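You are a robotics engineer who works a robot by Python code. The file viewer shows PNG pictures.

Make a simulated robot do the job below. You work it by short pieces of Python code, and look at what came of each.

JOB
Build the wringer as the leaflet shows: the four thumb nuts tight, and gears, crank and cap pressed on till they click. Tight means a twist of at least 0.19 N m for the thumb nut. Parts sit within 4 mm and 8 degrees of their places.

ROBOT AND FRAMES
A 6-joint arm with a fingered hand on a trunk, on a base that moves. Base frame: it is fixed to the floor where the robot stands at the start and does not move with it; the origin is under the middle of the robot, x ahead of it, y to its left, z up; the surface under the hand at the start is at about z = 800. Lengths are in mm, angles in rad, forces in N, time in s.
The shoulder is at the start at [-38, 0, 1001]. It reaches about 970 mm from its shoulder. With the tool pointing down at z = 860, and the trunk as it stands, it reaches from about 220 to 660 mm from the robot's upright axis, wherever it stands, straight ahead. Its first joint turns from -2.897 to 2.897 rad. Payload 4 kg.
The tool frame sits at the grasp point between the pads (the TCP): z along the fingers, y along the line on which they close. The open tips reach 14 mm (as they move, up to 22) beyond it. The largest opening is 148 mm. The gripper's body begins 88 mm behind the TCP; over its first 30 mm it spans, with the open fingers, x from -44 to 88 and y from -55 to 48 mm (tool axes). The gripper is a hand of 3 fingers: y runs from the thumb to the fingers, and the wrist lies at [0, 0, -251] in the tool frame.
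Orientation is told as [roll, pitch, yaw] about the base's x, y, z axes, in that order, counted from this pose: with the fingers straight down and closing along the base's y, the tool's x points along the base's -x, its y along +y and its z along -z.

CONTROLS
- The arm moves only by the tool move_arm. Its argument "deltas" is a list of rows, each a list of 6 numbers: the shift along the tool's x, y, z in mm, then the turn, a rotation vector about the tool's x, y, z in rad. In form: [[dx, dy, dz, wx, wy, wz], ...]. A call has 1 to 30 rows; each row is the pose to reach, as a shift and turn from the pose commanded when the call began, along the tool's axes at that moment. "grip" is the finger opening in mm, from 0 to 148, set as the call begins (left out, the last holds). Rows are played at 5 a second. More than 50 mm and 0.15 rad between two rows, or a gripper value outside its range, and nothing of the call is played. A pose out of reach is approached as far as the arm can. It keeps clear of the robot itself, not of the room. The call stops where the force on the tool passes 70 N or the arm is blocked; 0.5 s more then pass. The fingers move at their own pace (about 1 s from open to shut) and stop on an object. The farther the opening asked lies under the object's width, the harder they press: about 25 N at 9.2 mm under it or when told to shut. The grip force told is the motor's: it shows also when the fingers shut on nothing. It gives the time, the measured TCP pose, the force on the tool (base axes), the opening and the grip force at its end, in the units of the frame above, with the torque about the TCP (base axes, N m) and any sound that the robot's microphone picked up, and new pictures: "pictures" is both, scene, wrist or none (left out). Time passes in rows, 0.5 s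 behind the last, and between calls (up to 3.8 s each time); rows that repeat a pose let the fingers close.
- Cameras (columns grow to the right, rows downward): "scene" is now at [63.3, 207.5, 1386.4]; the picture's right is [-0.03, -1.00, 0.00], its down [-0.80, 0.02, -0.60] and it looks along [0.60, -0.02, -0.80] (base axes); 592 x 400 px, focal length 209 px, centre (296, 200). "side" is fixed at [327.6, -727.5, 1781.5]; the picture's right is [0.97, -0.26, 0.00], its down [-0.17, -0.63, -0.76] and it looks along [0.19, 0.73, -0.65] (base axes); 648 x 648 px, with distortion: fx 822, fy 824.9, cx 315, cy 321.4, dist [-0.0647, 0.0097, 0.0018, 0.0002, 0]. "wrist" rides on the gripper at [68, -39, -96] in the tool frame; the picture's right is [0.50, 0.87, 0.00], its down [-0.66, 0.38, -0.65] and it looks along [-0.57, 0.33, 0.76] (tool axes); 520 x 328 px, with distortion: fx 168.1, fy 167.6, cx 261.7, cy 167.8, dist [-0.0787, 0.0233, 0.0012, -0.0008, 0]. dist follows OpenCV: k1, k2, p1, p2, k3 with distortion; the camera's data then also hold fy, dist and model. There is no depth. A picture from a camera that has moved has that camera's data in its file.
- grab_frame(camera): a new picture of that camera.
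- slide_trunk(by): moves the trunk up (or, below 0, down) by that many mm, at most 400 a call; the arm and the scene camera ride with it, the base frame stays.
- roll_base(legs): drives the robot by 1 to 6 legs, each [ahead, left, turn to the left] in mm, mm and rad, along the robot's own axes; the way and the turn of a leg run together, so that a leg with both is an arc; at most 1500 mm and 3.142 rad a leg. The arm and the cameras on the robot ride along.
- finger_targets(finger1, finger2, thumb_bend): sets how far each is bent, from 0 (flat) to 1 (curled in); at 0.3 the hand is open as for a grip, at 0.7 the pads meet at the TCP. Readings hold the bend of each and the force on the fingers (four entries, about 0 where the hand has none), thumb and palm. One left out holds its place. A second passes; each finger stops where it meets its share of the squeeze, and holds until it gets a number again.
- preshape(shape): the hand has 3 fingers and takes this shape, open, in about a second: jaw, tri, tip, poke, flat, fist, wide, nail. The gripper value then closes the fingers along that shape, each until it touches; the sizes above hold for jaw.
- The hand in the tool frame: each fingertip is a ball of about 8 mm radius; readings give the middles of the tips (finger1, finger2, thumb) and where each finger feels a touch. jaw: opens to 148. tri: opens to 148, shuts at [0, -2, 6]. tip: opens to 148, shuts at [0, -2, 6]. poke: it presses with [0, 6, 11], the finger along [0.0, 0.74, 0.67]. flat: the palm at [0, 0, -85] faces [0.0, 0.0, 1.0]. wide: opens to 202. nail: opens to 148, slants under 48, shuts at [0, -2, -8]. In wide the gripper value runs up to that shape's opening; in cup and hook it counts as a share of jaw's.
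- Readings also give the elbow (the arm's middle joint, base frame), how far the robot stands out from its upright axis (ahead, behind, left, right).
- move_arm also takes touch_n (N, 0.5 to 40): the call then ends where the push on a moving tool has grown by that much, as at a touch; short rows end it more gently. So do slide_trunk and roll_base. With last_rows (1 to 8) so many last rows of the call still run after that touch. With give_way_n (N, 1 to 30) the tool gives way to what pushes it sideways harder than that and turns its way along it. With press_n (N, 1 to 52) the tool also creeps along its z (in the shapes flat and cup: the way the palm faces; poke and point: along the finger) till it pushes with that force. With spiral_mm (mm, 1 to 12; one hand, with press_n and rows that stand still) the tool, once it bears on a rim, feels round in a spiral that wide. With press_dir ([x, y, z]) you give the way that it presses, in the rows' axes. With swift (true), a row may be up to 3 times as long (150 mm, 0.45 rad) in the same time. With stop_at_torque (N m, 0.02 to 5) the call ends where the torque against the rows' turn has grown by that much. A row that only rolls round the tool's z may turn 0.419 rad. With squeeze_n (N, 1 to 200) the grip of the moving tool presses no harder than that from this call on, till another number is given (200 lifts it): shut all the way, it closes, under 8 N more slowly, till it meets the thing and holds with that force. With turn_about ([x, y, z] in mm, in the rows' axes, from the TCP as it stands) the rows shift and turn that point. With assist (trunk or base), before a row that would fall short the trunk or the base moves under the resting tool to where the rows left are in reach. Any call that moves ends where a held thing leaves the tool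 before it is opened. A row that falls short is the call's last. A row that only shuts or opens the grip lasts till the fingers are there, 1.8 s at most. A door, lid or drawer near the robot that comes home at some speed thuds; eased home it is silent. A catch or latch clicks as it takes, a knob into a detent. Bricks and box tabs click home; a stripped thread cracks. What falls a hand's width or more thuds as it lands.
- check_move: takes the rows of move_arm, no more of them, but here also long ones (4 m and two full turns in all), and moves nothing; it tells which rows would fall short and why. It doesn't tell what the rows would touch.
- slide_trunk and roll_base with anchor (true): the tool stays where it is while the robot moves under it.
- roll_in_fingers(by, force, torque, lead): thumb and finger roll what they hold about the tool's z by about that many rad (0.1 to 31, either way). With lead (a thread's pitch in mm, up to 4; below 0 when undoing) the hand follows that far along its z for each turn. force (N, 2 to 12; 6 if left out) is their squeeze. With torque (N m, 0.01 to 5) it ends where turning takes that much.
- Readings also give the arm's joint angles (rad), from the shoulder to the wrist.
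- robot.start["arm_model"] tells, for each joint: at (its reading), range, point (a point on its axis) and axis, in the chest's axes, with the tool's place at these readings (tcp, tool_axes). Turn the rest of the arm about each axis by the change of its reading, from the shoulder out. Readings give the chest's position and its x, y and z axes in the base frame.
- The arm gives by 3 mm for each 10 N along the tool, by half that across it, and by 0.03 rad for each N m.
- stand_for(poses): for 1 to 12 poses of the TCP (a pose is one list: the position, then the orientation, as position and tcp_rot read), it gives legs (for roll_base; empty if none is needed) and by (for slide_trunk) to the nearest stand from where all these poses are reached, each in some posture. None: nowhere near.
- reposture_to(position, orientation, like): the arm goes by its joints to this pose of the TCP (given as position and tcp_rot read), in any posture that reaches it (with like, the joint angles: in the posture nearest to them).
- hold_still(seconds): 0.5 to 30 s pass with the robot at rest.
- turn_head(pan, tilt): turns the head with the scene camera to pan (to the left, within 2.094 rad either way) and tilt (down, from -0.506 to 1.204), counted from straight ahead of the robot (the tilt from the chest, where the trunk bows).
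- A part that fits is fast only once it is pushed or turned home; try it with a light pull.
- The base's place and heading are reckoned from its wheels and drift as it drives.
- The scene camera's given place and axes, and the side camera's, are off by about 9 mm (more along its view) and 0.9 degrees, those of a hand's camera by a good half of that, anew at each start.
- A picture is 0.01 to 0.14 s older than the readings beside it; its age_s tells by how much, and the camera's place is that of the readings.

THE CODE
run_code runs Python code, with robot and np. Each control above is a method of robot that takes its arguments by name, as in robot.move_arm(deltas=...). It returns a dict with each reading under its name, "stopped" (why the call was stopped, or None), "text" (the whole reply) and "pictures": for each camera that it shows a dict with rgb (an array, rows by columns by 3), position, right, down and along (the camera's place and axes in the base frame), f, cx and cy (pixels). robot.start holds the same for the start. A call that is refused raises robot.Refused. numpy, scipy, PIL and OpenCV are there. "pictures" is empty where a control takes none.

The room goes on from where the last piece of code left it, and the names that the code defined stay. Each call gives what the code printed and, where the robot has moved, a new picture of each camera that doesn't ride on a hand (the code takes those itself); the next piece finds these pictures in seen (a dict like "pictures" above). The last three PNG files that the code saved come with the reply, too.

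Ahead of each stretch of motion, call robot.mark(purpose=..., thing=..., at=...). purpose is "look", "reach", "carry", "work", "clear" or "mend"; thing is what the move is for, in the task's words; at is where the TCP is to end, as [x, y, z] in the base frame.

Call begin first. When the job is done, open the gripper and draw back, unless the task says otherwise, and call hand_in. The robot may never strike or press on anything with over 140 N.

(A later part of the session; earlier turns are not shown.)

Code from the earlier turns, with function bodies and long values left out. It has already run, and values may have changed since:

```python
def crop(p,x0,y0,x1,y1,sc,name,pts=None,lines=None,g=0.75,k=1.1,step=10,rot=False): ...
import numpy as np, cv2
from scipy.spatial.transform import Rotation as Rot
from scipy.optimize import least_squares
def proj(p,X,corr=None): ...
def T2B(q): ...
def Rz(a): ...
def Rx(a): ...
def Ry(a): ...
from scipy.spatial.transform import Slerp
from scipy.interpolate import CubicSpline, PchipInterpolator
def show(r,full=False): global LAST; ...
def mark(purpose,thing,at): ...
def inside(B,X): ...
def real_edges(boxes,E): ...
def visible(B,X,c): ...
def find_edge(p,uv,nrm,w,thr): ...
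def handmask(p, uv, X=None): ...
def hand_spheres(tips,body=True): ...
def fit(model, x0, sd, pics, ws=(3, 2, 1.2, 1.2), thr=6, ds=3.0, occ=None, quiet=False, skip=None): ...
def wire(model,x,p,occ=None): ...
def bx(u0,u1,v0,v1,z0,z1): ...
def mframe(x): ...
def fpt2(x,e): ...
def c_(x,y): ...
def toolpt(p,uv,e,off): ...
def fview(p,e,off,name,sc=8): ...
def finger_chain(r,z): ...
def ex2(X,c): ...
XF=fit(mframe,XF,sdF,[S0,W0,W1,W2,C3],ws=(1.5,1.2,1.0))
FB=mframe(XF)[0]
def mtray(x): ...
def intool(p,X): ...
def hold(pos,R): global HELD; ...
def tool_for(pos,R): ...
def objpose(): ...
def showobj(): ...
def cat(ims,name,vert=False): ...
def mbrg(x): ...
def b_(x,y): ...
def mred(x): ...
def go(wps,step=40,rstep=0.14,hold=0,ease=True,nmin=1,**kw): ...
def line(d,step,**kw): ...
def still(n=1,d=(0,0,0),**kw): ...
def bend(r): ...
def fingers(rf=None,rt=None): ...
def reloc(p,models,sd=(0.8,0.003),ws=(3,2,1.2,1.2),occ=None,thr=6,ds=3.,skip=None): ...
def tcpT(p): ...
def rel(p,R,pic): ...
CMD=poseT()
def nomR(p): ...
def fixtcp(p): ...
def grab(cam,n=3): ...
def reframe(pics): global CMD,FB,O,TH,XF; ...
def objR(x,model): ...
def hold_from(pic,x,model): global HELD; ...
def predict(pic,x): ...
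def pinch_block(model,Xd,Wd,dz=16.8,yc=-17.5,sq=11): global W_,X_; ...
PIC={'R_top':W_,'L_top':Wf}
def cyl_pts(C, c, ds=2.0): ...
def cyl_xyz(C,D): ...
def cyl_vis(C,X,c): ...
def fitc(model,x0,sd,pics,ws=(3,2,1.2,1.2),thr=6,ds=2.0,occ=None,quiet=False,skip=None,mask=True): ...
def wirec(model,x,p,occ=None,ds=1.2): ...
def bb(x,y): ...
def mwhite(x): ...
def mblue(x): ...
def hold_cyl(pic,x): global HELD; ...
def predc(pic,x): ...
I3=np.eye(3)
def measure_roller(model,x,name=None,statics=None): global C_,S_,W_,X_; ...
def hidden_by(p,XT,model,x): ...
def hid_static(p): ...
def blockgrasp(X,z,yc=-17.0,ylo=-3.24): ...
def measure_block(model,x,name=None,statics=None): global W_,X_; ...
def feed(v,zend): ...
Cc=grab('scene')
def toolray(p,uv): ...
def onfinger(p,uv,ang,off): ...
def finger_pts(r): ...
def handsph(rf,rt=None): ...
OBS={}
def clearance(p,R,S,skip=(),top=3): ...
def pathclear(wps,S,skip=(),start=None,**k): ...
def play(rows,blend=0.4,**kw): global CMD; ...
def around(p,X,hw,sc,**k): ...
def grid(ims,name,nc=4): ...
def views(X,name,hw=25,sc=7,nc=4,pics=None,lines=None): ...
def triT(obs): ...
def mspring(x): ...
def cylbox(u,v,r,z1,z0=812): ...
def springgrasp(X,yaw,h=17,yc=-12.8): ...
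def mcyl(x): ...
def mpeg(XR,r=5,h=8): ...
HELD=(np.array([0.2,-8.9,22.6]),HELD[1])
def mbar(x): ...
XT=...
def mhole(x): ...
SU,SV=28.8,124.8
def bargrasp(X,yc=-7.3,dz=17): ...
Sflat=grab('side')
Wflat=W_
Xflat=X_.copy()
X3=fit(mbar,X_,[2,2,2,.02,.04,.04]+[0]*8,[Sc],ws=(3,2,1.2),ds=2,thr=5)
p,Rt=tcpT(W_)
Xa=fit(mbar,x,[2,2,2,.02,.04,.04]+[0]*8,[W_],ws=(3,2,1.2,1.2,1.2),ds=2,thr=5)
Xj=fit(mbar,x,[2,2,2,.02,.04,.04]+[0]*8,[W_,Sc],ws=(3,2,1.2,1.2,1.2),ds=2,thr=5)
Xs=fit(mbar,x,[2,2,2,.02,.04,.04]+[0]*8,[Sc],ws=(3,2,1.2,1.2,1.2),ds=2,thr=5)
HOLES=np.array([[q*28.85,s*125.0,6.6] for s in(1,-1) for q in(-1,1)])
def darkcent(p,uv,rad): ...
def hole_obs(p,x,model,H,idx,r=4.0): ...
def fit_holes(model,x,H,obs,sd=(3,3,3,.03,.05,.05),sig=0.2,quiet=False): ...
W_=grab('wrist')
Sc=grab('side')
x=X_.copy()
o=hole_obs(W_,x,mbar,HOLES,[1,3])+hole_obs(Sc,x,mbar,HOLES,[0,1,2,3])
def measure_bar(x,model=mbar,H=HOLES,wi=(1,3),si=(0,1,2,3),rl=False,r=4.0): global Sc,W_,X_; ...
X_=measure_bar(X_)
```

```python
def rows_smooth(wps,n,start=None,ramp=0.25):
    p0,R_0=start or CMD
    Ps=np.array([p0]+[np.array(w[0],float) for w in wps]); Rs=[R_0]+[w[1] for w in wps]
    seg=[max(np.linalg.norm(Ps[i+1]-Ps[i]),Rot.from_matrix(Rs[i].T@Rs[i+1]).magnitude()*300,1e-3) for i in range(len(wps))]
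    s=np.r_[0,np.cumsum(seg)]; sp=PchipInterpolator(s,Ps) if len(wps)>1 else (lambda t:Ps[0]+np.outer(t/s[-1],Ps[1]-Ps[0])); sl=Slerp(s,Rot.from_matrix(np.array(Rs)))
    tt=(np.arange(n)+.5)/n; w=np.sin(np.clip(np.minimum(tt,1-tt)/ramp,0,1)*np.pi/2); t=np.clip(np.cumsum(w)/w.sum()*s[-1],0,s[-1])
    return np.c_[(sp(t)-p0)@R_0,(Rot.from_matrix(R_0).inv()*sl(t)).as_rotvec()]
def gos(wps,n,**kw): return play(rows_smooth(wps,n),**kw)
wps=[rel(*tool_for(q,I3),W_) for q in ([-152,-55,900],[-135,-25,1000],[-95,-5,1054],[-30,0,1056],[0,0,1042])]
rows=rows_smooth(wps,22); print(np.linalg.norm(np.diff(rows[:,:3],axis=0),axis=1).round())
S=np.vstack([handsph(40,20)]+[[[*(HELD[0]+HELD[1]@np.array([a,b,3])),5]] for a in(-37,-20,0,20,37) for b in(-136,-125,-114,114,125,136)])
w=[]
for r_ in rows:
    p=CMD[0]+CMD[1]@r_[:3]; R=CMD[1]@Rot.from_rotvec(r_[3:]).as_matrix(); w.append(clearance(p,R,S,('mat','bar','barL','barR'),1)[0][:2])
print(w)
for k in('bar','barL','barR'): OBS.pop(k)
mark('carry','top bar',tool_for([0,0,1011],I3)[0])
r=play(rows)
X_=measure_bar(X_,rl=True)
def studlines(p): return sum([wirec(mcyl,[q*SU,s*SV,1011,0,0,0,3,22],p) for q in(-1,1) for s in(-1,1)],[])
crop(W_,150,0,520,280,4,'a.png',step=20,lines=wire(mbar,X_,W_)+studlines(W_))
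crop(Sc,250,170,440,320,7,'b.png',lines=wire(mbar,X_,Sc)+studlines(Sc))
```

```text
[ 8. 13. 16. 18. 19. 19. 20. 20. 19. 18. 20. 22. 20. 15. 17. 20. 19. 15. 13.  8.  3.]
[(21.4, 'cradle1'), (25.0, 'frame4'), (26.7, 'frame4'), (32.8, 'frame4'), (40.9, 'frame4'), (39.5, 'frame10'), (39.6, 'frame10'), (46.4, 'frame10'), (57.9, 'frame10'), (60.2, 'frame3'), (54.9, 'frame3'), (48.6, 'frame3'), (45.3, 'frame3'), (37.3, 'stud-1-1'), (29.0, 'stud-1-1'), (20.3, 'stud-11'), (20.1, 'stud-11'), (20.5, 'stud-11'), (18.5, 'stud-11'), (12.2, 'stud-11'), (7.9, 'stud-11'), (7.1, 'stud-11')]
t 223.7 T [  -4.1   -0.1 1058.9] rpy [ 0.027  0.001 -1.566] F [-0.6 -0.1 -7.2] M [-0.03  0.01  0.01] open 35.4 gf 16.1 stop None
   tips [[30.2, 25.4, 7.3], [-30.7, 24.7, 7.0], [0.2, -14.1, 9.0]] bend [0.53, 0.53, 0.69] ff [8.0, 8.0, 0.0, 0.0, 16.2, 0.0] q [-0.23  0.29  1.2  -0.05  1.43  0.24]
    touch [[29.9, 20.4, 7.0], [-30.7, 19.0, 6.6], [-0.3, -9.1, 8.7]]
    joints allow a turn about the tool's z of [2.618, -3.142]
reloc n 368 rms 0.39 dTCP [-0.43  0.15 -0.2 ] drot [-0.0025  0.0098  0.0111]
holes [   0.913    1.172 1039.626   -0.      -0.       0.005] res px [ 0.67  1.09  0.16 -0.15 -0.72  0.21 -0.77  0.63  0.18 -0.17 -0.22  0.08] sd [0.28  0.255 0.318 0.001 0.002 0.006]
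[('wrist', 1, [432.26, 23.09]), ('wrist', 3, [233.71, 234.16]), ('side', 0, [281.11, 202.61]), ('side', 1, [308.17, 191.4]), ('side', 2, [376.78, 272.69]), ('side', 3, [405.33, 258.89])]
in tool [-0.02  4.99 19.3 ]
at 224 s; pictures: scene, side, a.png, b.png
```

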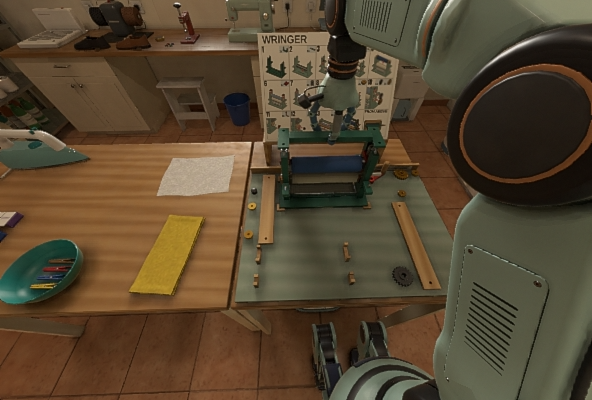

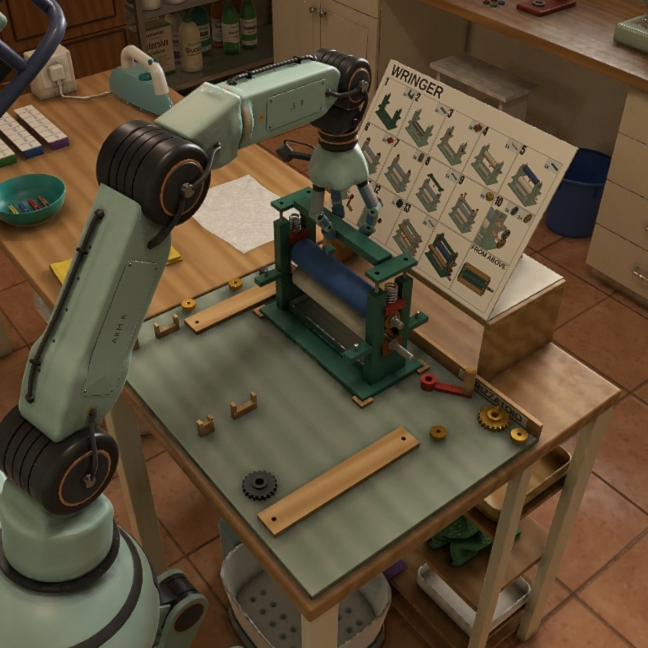

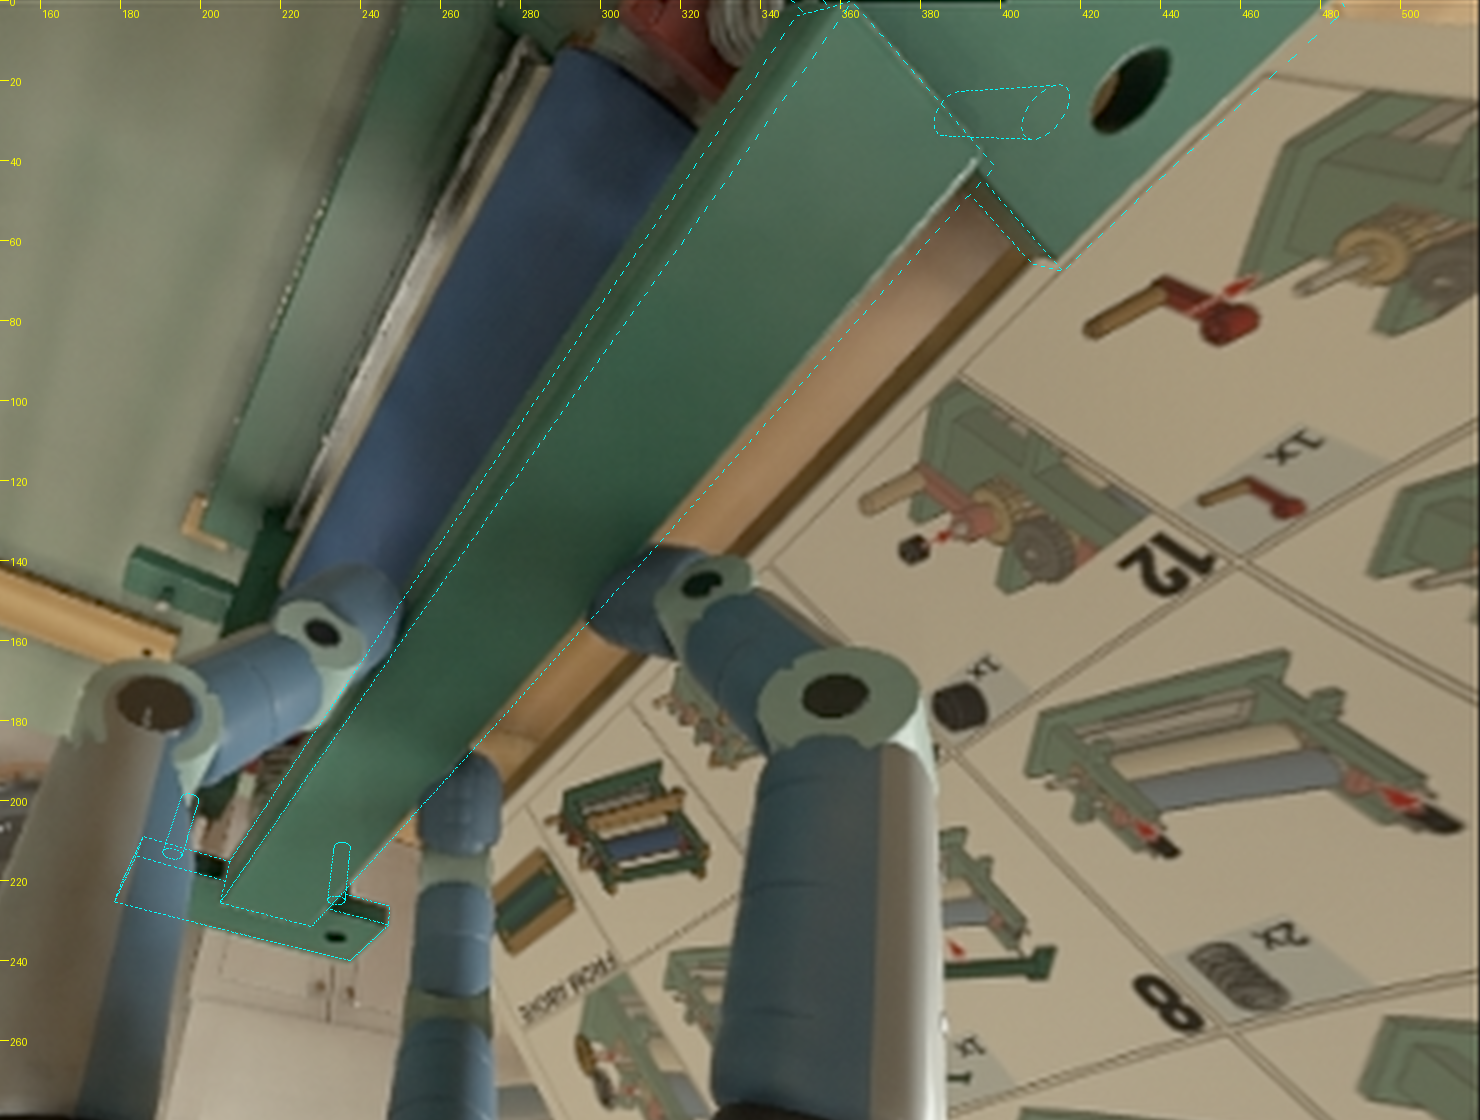

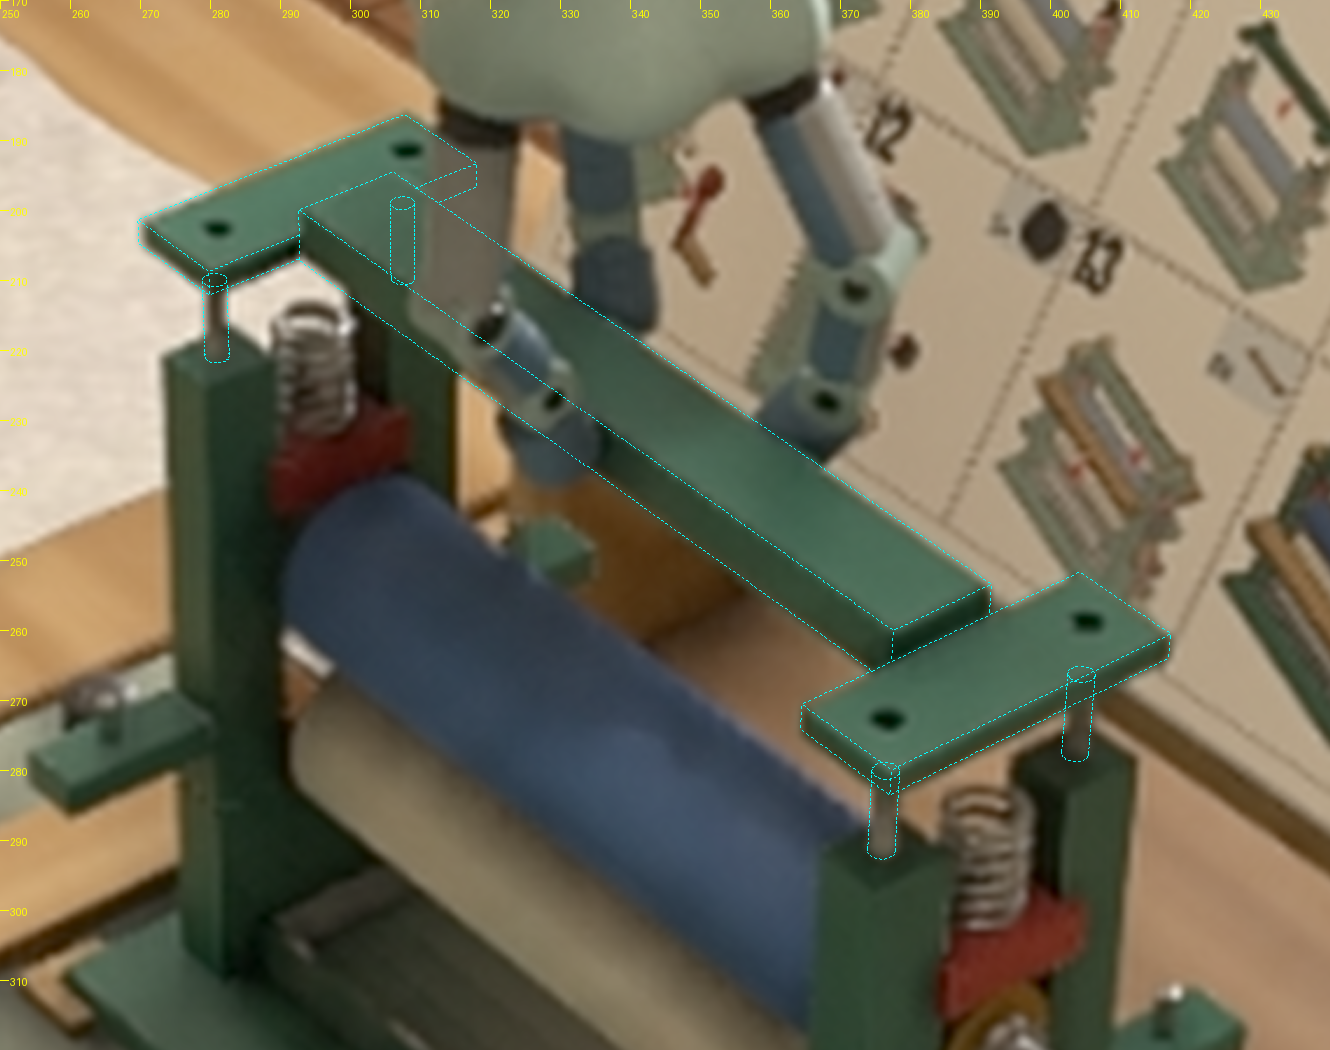

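```python
def barboxes(x,model=mbar):
    B,R,t=model(x); return [np.r_[np.array(b)[:3]+t-1.5,np.array(b)[3:]+t+1.5] for b in B]
def refine_bar(x,show_=True):
    global W_,Sc,Cc,X_
    W_=grab('wrist'); Sc=grab('side'); Cc=grab('scene')
    x=predict(W_,x); print('by arm',x[:6].round(3))
    occ=np.vstack([np.array(FB),barboxes(x)])
    reloc(W_,[mframe(XF)],ws=(3,2,1.2),skip=hid_static(W_),occ=occ); xw=predict(W_,x); print('by wrist reloc',xw[:6].round(3))
    reloc(Sc,[mframe(XF)],ws=(1.5,1.2),skip=hid_static(Sc),occ=occ)
    reloc(Cc,[mframe(XF)],ws=(2,1.5,1.2),skip=hid_static(Cc),occ=occ,sd=(1.5,0.003))
    o=hole_obs(Sc,x,mbar,HOLES,(0,1,2,3)); xs=fit_holes(mbar,xw,HOLES,o,sd=(3,3,.5,.03,.01,.01)); o=hole_obs(Sc,xs,mbar,HOLES,(0,1,2,3)); xs=fit_holes(mbar,xw,HOLES,o,sd=(3,3,.5,.03,.01,.01))
    xj=fit(mbar,xs,[2,2,2,.02,.02,.02]+[0]*8,[Sc,Cc],ws=(1.5,1.2,1.2),ds=2,thr=5)
    X_=xs; return xw,xs,xj
HELD=(np.array([-0.24,3.8,18.45]),HELD[1])
xw,xs,xj=refine_bar(X_)
crop(Cc,265,110,400,215,10,'a.png',lines=wire(mbar,xj,Cc)+studlines(Cc)+wire(mframe,XF,Cc))
crop(W_,150,0,520,280,4,'b.png',step=20,lines=wire(mbar,xw,W_)+studlines(W_)+wire(mframe,XF,W_))
```

```text
by arm [   0.314    0.784 1040.698   -0.011    0.002   -0.004]
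reloc n 358 rms 0.44 dTCP [-0.26  0.2   1.94] drot [-0.0001  0.0032  0.0037]
by wrist reloc [   0.001    0.999 1042.626   -0.008    0.002   -0.001]
reloc n 1130 rms 0.32 dTCP [ 0.63  0.71 -0.62] drot [-0.0009 -0.0003 -0.0002]
reloc n 1036 rms 0.25 dTCP [ 0.32  0.3  -0.04] drot [-0.0002 -0.0004  0.0003]
holes [  -0.761   -1.941 1042.459   -0.01    -0.003   -0.007] res px [-0.12 -0.11  0.09  0.07  0.01  0.01  0.02 -0.01] sd [0.506 0.589 0.48  0.002 0.002 0.006]
holes [  -0.761   -1.942 1042.459   -0.01    -0.003   -0.007] res px [-0.12 -0.11  0.09  0.07  0.01  0.01  0.02 -0.01] sd [0.506 0.589 0.48  0.002 0.002 0.006]
fit [   0.382   -0.315 1040.733   -0.007   -0.001   -0.009   40.791  110.032  139.626    6.717   14.339  109.288    0.      14.352] 
  sd [0.156 0.126 0.133 0.001 0.001 0.003 0.    0.    0.    0.    0.    0.    0.    0.   ] n [541, 616] rms 0.23
at 224 s; pictures: a.png, b.png
```

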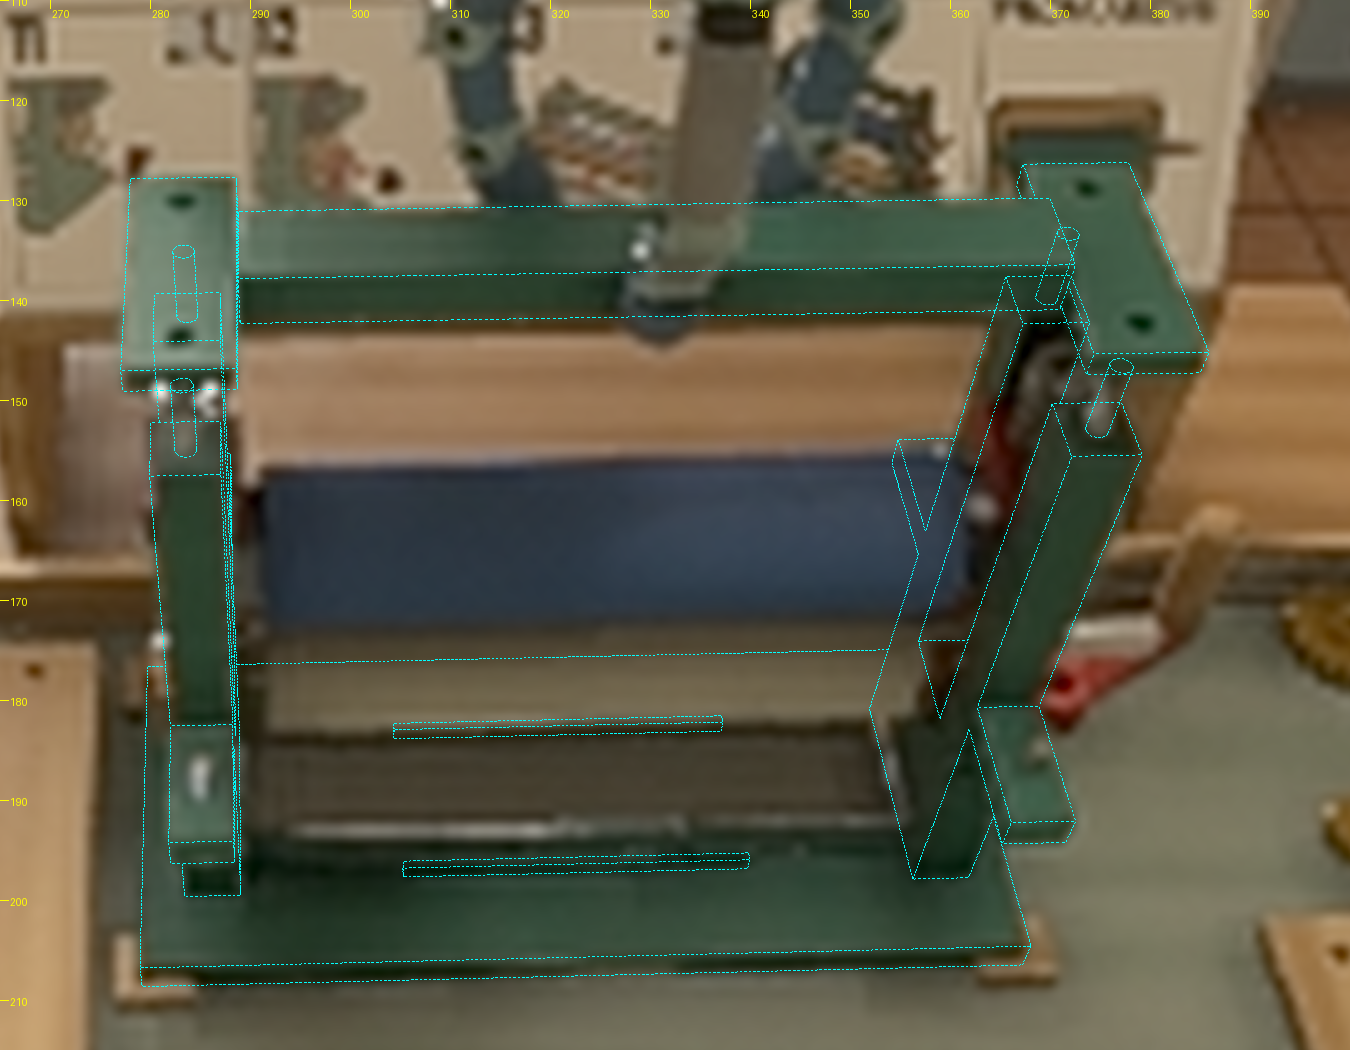

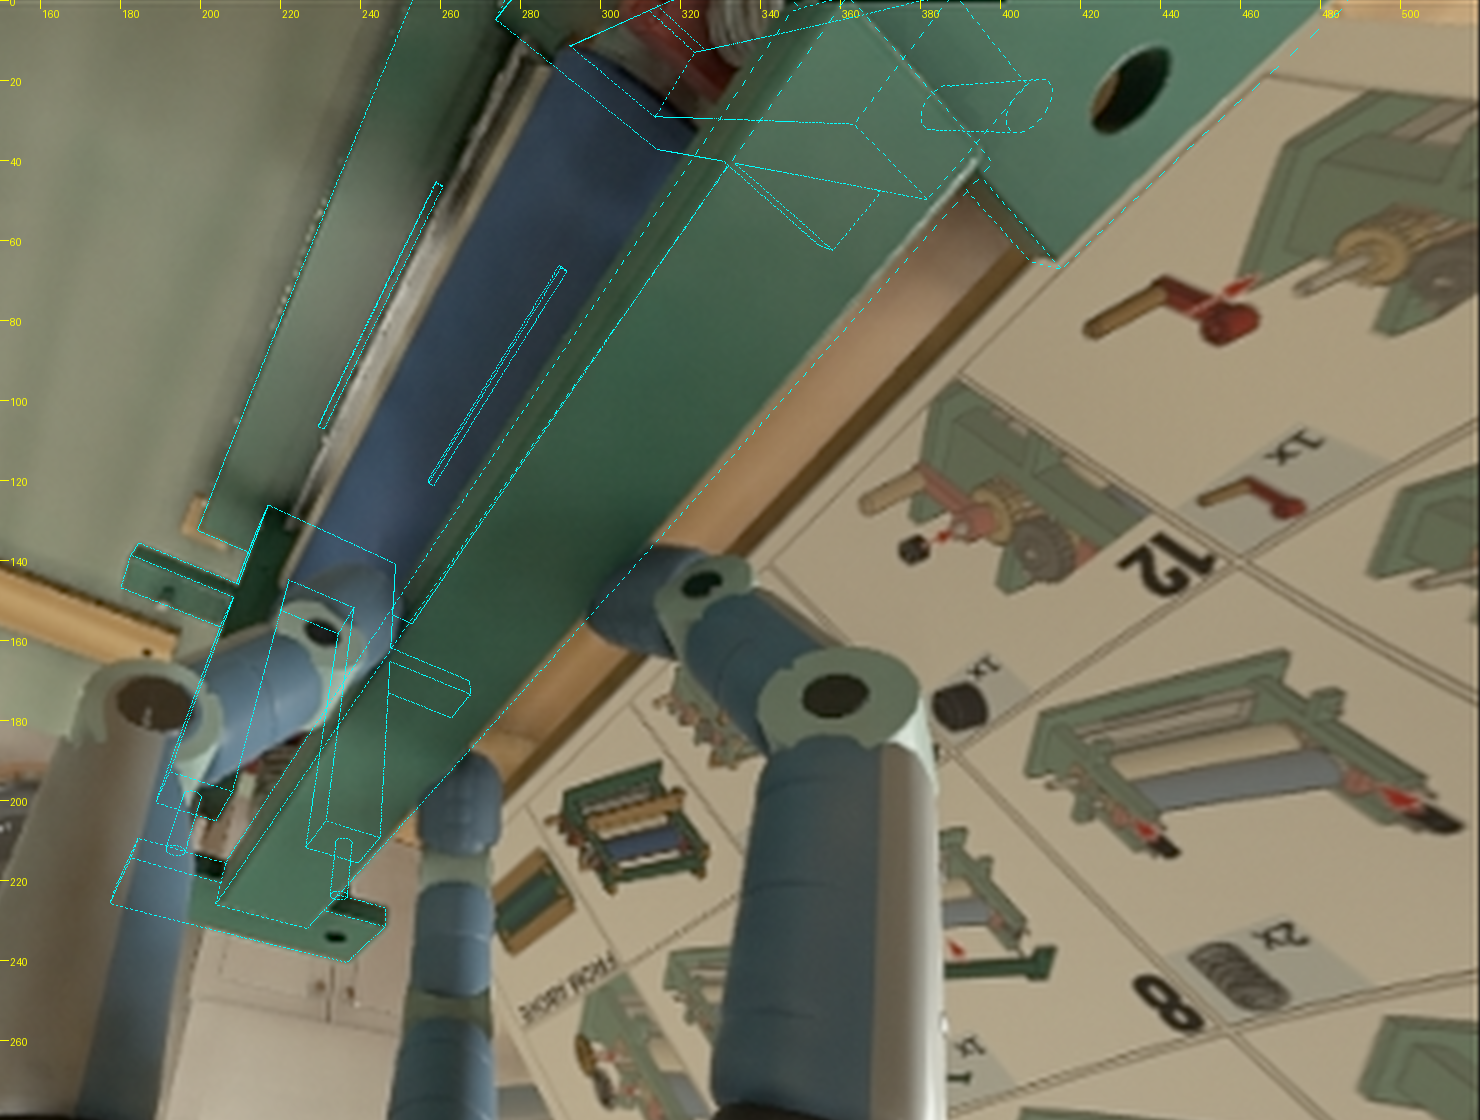

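```python
PIC['bar_top']=W_
def move_obj(x,target,Rtg=I3,**kw):
    """move the held thing from measured pose x to target"""
    Ro=Rz(x[3])@Rx(x[4])@Ry(x[5]); dR=Rtg@Ro.T; return np.array(target,float)+dR@(CMD[0]-x[:3]),dR@CMD[1]
x=xj.copy(); x[:6]=[0.3,-0.1,1040.7,-0.0085,-0.001,-0.007]
r=go([move_obj(x,[0,0,1035.5])],step=1.8,ease=False,touch_n=2.5)
xw,xs,xj=refine_bar(xj)
```

```text
t 224.8 T [  -4.4    0.5 1055.3] rpy [ 0.023  0.002 -1.558] F [ 1.2  0.4 -6.9] M [-0.05  0.04  0.  ] open 35.4 gf 16.0 stop None
   tips [[30.2, 25.4, 7.3], [-30.7, 24.7, 7.0], [0.2, -14.1, 9.0]] bend [0.53, 0.53, 0.69] ff [7.9, 8.1, 0.0, 0.1, 16.2, 0.0] q [-0.23  0.29  1.22 -0.05  1.41  0.23]
    touch [[29.6, 20.2, 7.4], [-31.3, 19.8, 7.6], [-0.5, -10.9, 9.9]]
    joints allow a turn about the tool's z of [2.793, -3.142]
by arm [  -0.461    1.336 1036.707   -0.003    0.004   -0.002]
reloc n 352 rms 0.44 dTCP [ 0.   -0.03 -0.07] drot [-0.0025  0.0049  0.0082]
by wrist reloc [  -0.546    1.292 1036.619    0.005    0.001    0.003]
reloc n 1110 rms 0.32 dTCP [ 0.65  0.61 -0.6 ] drot [-0.0006 -0.0001 -0.0004]
reloc n 1011 rms 0.26 dTCP [ 0.36  0.44 -0.07] drot [ 0.     -0.0004  0.0004]
holes [  -0.031   -0.523 1036.533   -0.001   -0.004   -0.008] res px [-0.01 -0.14 -0.04  0.11 -0.05 -0.02  0.08  0.02] sd [0.503 0.587 0.48  0.002 0.002 0.006]
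holes [  -0.032   -0.523 1036.533   -0.001   -0.004   -0.008] res px [-0.01 -0.14 -0.04  0.11 -0.05 -0.02  0.08  0.02] sd [0.503 0.587 0.48  0.002 0.002 0.006]
fit [   0.706    0.227 1035.626    0.001   -0.001   -0.008   40.791  110.032  139.626    6.717   14.339  109.288    0.      14.352] 
  sd [0.155 0.126 0.132 0.001 0.001 0.003 0.    0.    0.    0.    0.    0.    0.    0.   ] n [550, 629] rms 0.2
at 225 s; pictures: scene, side
```

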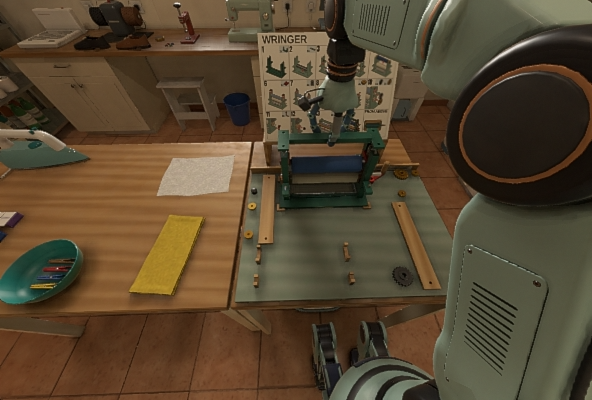

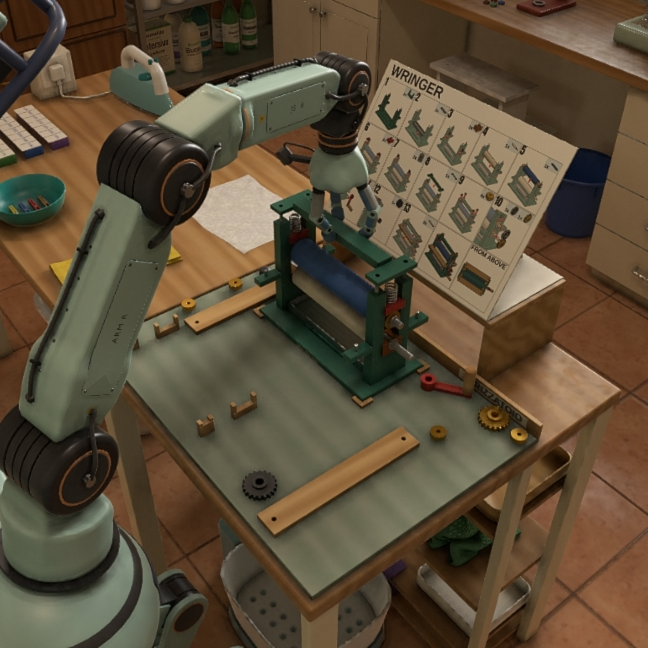

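```python
r=line([-0.3,0,-10],1.25,touch_n=3)
if not r['stopped']:
    r=line([0,0,-19],2,touch_n=5)
xw,xs,xj=refine_bar(xj)
crop(Sc,250,170,440,320,7,'b.png',lines=wire(mbar,xj,Sc))
```

```text
t 226.8 T [  -3.4    0.1 1044.7] rpy [ 0.023  0.002 -1.558] F [-0.1 -0.6 -7.4] M [-0.01  0.02 -0.04] open 35.5 gf 16.0 stop None
   tips [[30.2, 25.4, 7.3], [-30.7, 24.7, 7.0], [0.2, -14.1, 9.0]] bend [0.53, 0.53, 0.69] ff [8.0, 8.1, 0.0, 0.0, 16.2, 0.0] q [-0.23  0.29  1.25 -0.05  1.38  0.23]
    touch [[29.7, 20.3, 6.5], [-31.4, 18.7, 7.0], [0.2, -10.2, 8.7]]
    joints allow a turn about the tool's z of [2.793, -3.142]
t 229.2 T [  -4.4   -0.  1030.6] rpy [ 0.023  0.002 -1.558] F [ 0.3 -0.3 -6.3] M [-0.02  0.07  0.  ] open 35.5 gf 17.6 stop stopped in row 10: the force on the tool changed by as much as was asked; the commanded pose now lies on the row's line, as far along as the tool got
   tips [[30.2, 25.4, 7.3], [-30.7, 24.7, 7.0], [0.2, -14.1, 9.0]] bend [0.53, 0.53, 0.69] ff [8.5, 8.8, 0.0, 0.0, 17.3, 0.0] q [-0.22  0.3   1.28 -0.05  1.35  0.23]
    touch [[30.2, 19.2, 7.3], [-31.4, 18.7, 6.4], [-0.1, -10.0, 8.4]]
    joints allow a turn about the tool's z of [2.793, -3.142]
    stopped in row 10 the force on the tool changed by as much as was asked; the commanded pose now lies on the row's line, as far along as the tool got
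by arm [  -0.607    1.067 1014.052   -0.003    0.005   -0.002]
reloc n 341 rms 0.43 dTCP [-0.39 -0.4  -0.28] drot [-0.0007  0.0034  0.0047]
by wrist reloc [  -1.062    0.672 1013.756    0.001    0.004    0.001]
reloc n 983 rms 0.31 dTCP [ 0.57  0.47 -0.35] drot [-0.0003 -0.0001 -0.0005]
reloc n 907 rms 0.24 dTCP [0.3  0.36 0.36] drot [-0.0005 -0.0004  0.0002]
holes [  -0.853    4.726 1013.869   -0.008   -0.002    0.002] res px [0.02 0.04] sd [2.385 1.457 0.493 0.019 0.009 0.01 ]
holes [  -0.875    4.713 1013.868   -0.008   -0.002    0.002] res px [0.02 0.04] sd [2.385 1.458 0.493 0.019 0.009 0.01 ]
fit [  -3.636    1.643 1016.368   -0.004   -0.006    0.011   40.791  110.032  139.626    6.717   14.339  109.288    0.      14.352] 
  sd [0.206 0.146 0.185 0.001 0.001 0.004 0.    0.    0.    0.    0.    0.    0.    0.   ] n [443, 617] rms 0.24
at 229 s; pictures: scene, side, b.png
```

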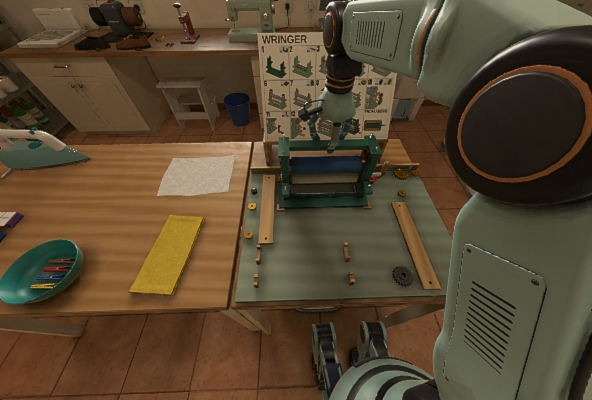

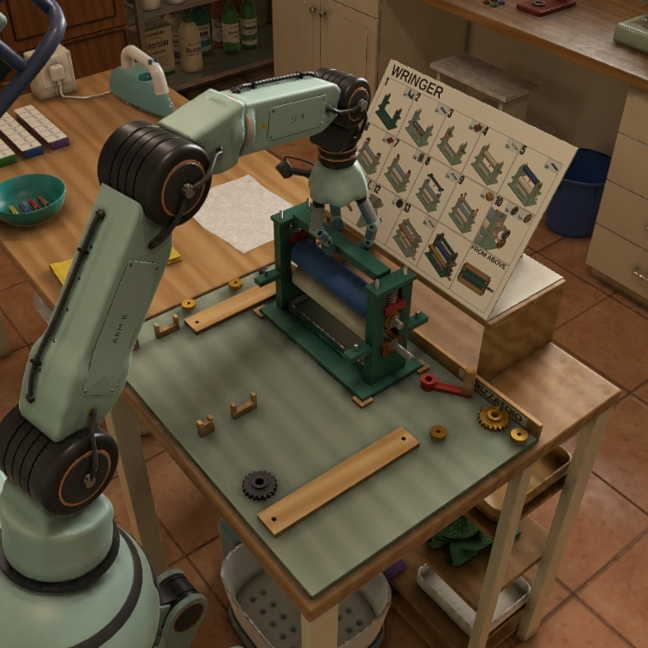

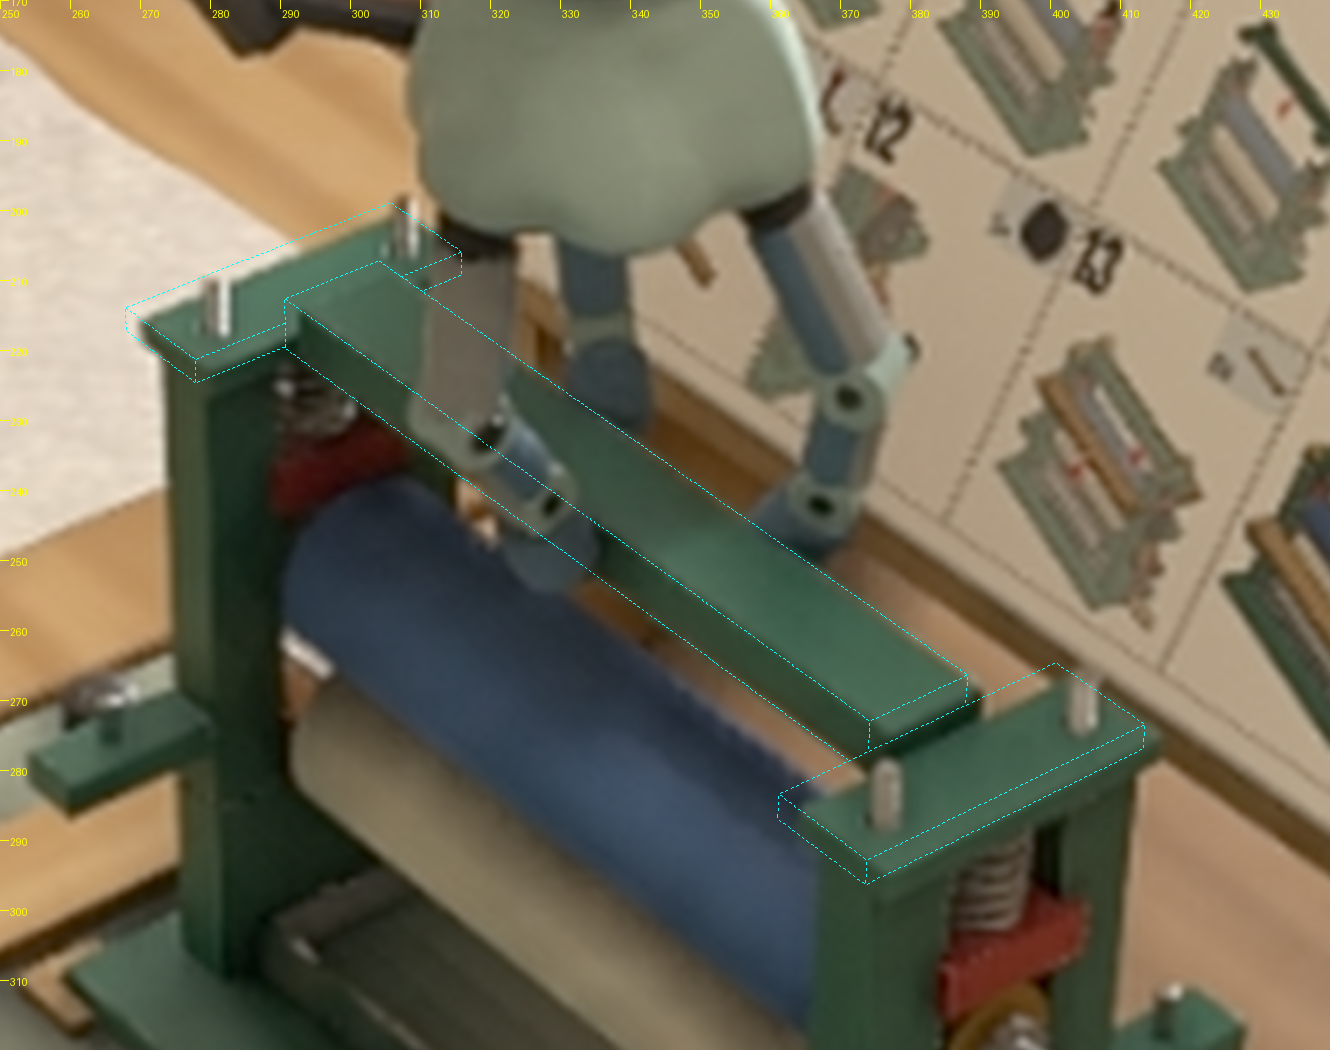

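```python
r=line([0,0,-2.5],1.3)
mark('clear','top bar',CMD[0]+[0,0,50])
r=show(robot.preshape(shape='nail'),full=True)
W_=grab('wrist'); Sc=grab('side'); Cc=grab('scene')
x=XT.copy(); x[:6]=[0,0,1011,0,0,0]
occ=np.vstack([np.array(FB),barboxes(x)])
reloc(Sc,[mframe(XF)],ws=(1.5,1.2),skip=hid_static(Sc),occ=occ); reloc(Cc,[mframe(XF)],ws=(2,1.5,1.2),skip=hid_static(Cc),occ=occ,sd=(1.5,0.003))
XTs=fit(mbar,x,[2,2,2,.02,.02,.02]+[0]*8,[Sc,Cc],ws=(1.5,1.2,1.2),ds=2,thr=5)
crop(Sc,250,150,440,320,7,'b.png',lines=wire(mbar,XTs,Sc))
crop(W_,0,0,520,328,2.7,'a.png',step=20)
```

```text
t 229.7 T [  -4.8   -0.  1030.3] rpy [ 0.026  0.002 -1.559] F [ 2.3 -0.3 -1.2] M [0.03 0.03 0.  ] open 35.6 gf 17.7 stop None
   tips [[30.1, 25.3, 6.7], [-30.7, 24.7, 7.0], [0.2, -14.1, 9.0]] bend [0.53, 0.53, 0.69] ff [9.1, 9.4, 0.1, 0.0, 17.1, 0.1] q [-0.22  0.3   1.28 -0.05  1.34  0.23]
    touch [[30.5, 20.3, 6.9], [-30.5, 20.1, 6.8], [0.0, -10.1, 9.1]]
    joints allow a turn about the tool's z of [2.793, -3.142]
t 230.6 T [  -5.8   -0.6 1030.5] rpy [ 0.018  0.003 -1.56 ] F [-0.4 -0.4 -0.2] M [-0.05 -0.01  0.01] open 147.3 gf 0.0 stop None
   tips [[70.0, 40.8, 7.1], [-70.0, 40.4, 5.2], [0.7, -81.0, 6.8]] bend [0.31, 0.31, 0.31] ff [0.0, 0.0, 0.0, 0.0, 0.0, 0.0] q [-0.22  0.3   1.28 -0.05  1.35  0.23]
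time: 230.6
position: [644.3, 336.6, 1030.5]
tcp_rot: [0.018, 0.003, -1.165]
contact_force: [-0.2, -0.5, -0.2]
moment: [-0.04, -0.03, 0.01]
opening: 147.3
grip_force: 0.0
shape: nail
bend: [0.31, 0.31, 0.31]
finger forces: [0.0, 0.0, 0.0, 0.0, 0.0, 0.0]
fingertips: [[70.0, 40.8, 7.1], [-70.0, 40.4, 5.2], [0.7, -81.0, 6.8]]
joint angles: [-0.223, 0.304, 0.0, 1.278, -0.047, 1.351, 0.227]
elbow: [358.9, 132.8, 1311.9]
trunk travel left (down, up): [-150.0, 167.0]
robot x, y, heading: [216.2, 33.4, 0.401]
stands out: [566.0, 316.0, 337.0, 260.0]
chest position: [152.9, 7.3, 1006.4]
chest axes: [[0.9015, 0.3859, -0.1961], [-0.3935, 0.9193, 0.0], [0.1802, 0.0771, 0.9806]]
head pan, tilt: [-0.03, 0.929]
reloc n 967 rms 0.31 dTCP [ 0.56  0.43 -0.43] drot [-0.0004 -0.     -0.0006]
reloc n 906 rms 0.25 dTCP [0.17 0.43 0.21] drot [ 0.0001 -0.0002  0.    ]
fit [   0.474    0.269 1012.359    0.002    0.002    0.001   40.791  110.032  139.626    6.717   14.339  109.288    0.      14.352] 
  sd [0.169 0.137 0.148 0.001 0.001 0.003 0.    0.    0.    0.    0.    0.    0.    0.   ] n [572, 619] rms 0.2
at 231 s; pictures: scene, side, b.png, a.png
```

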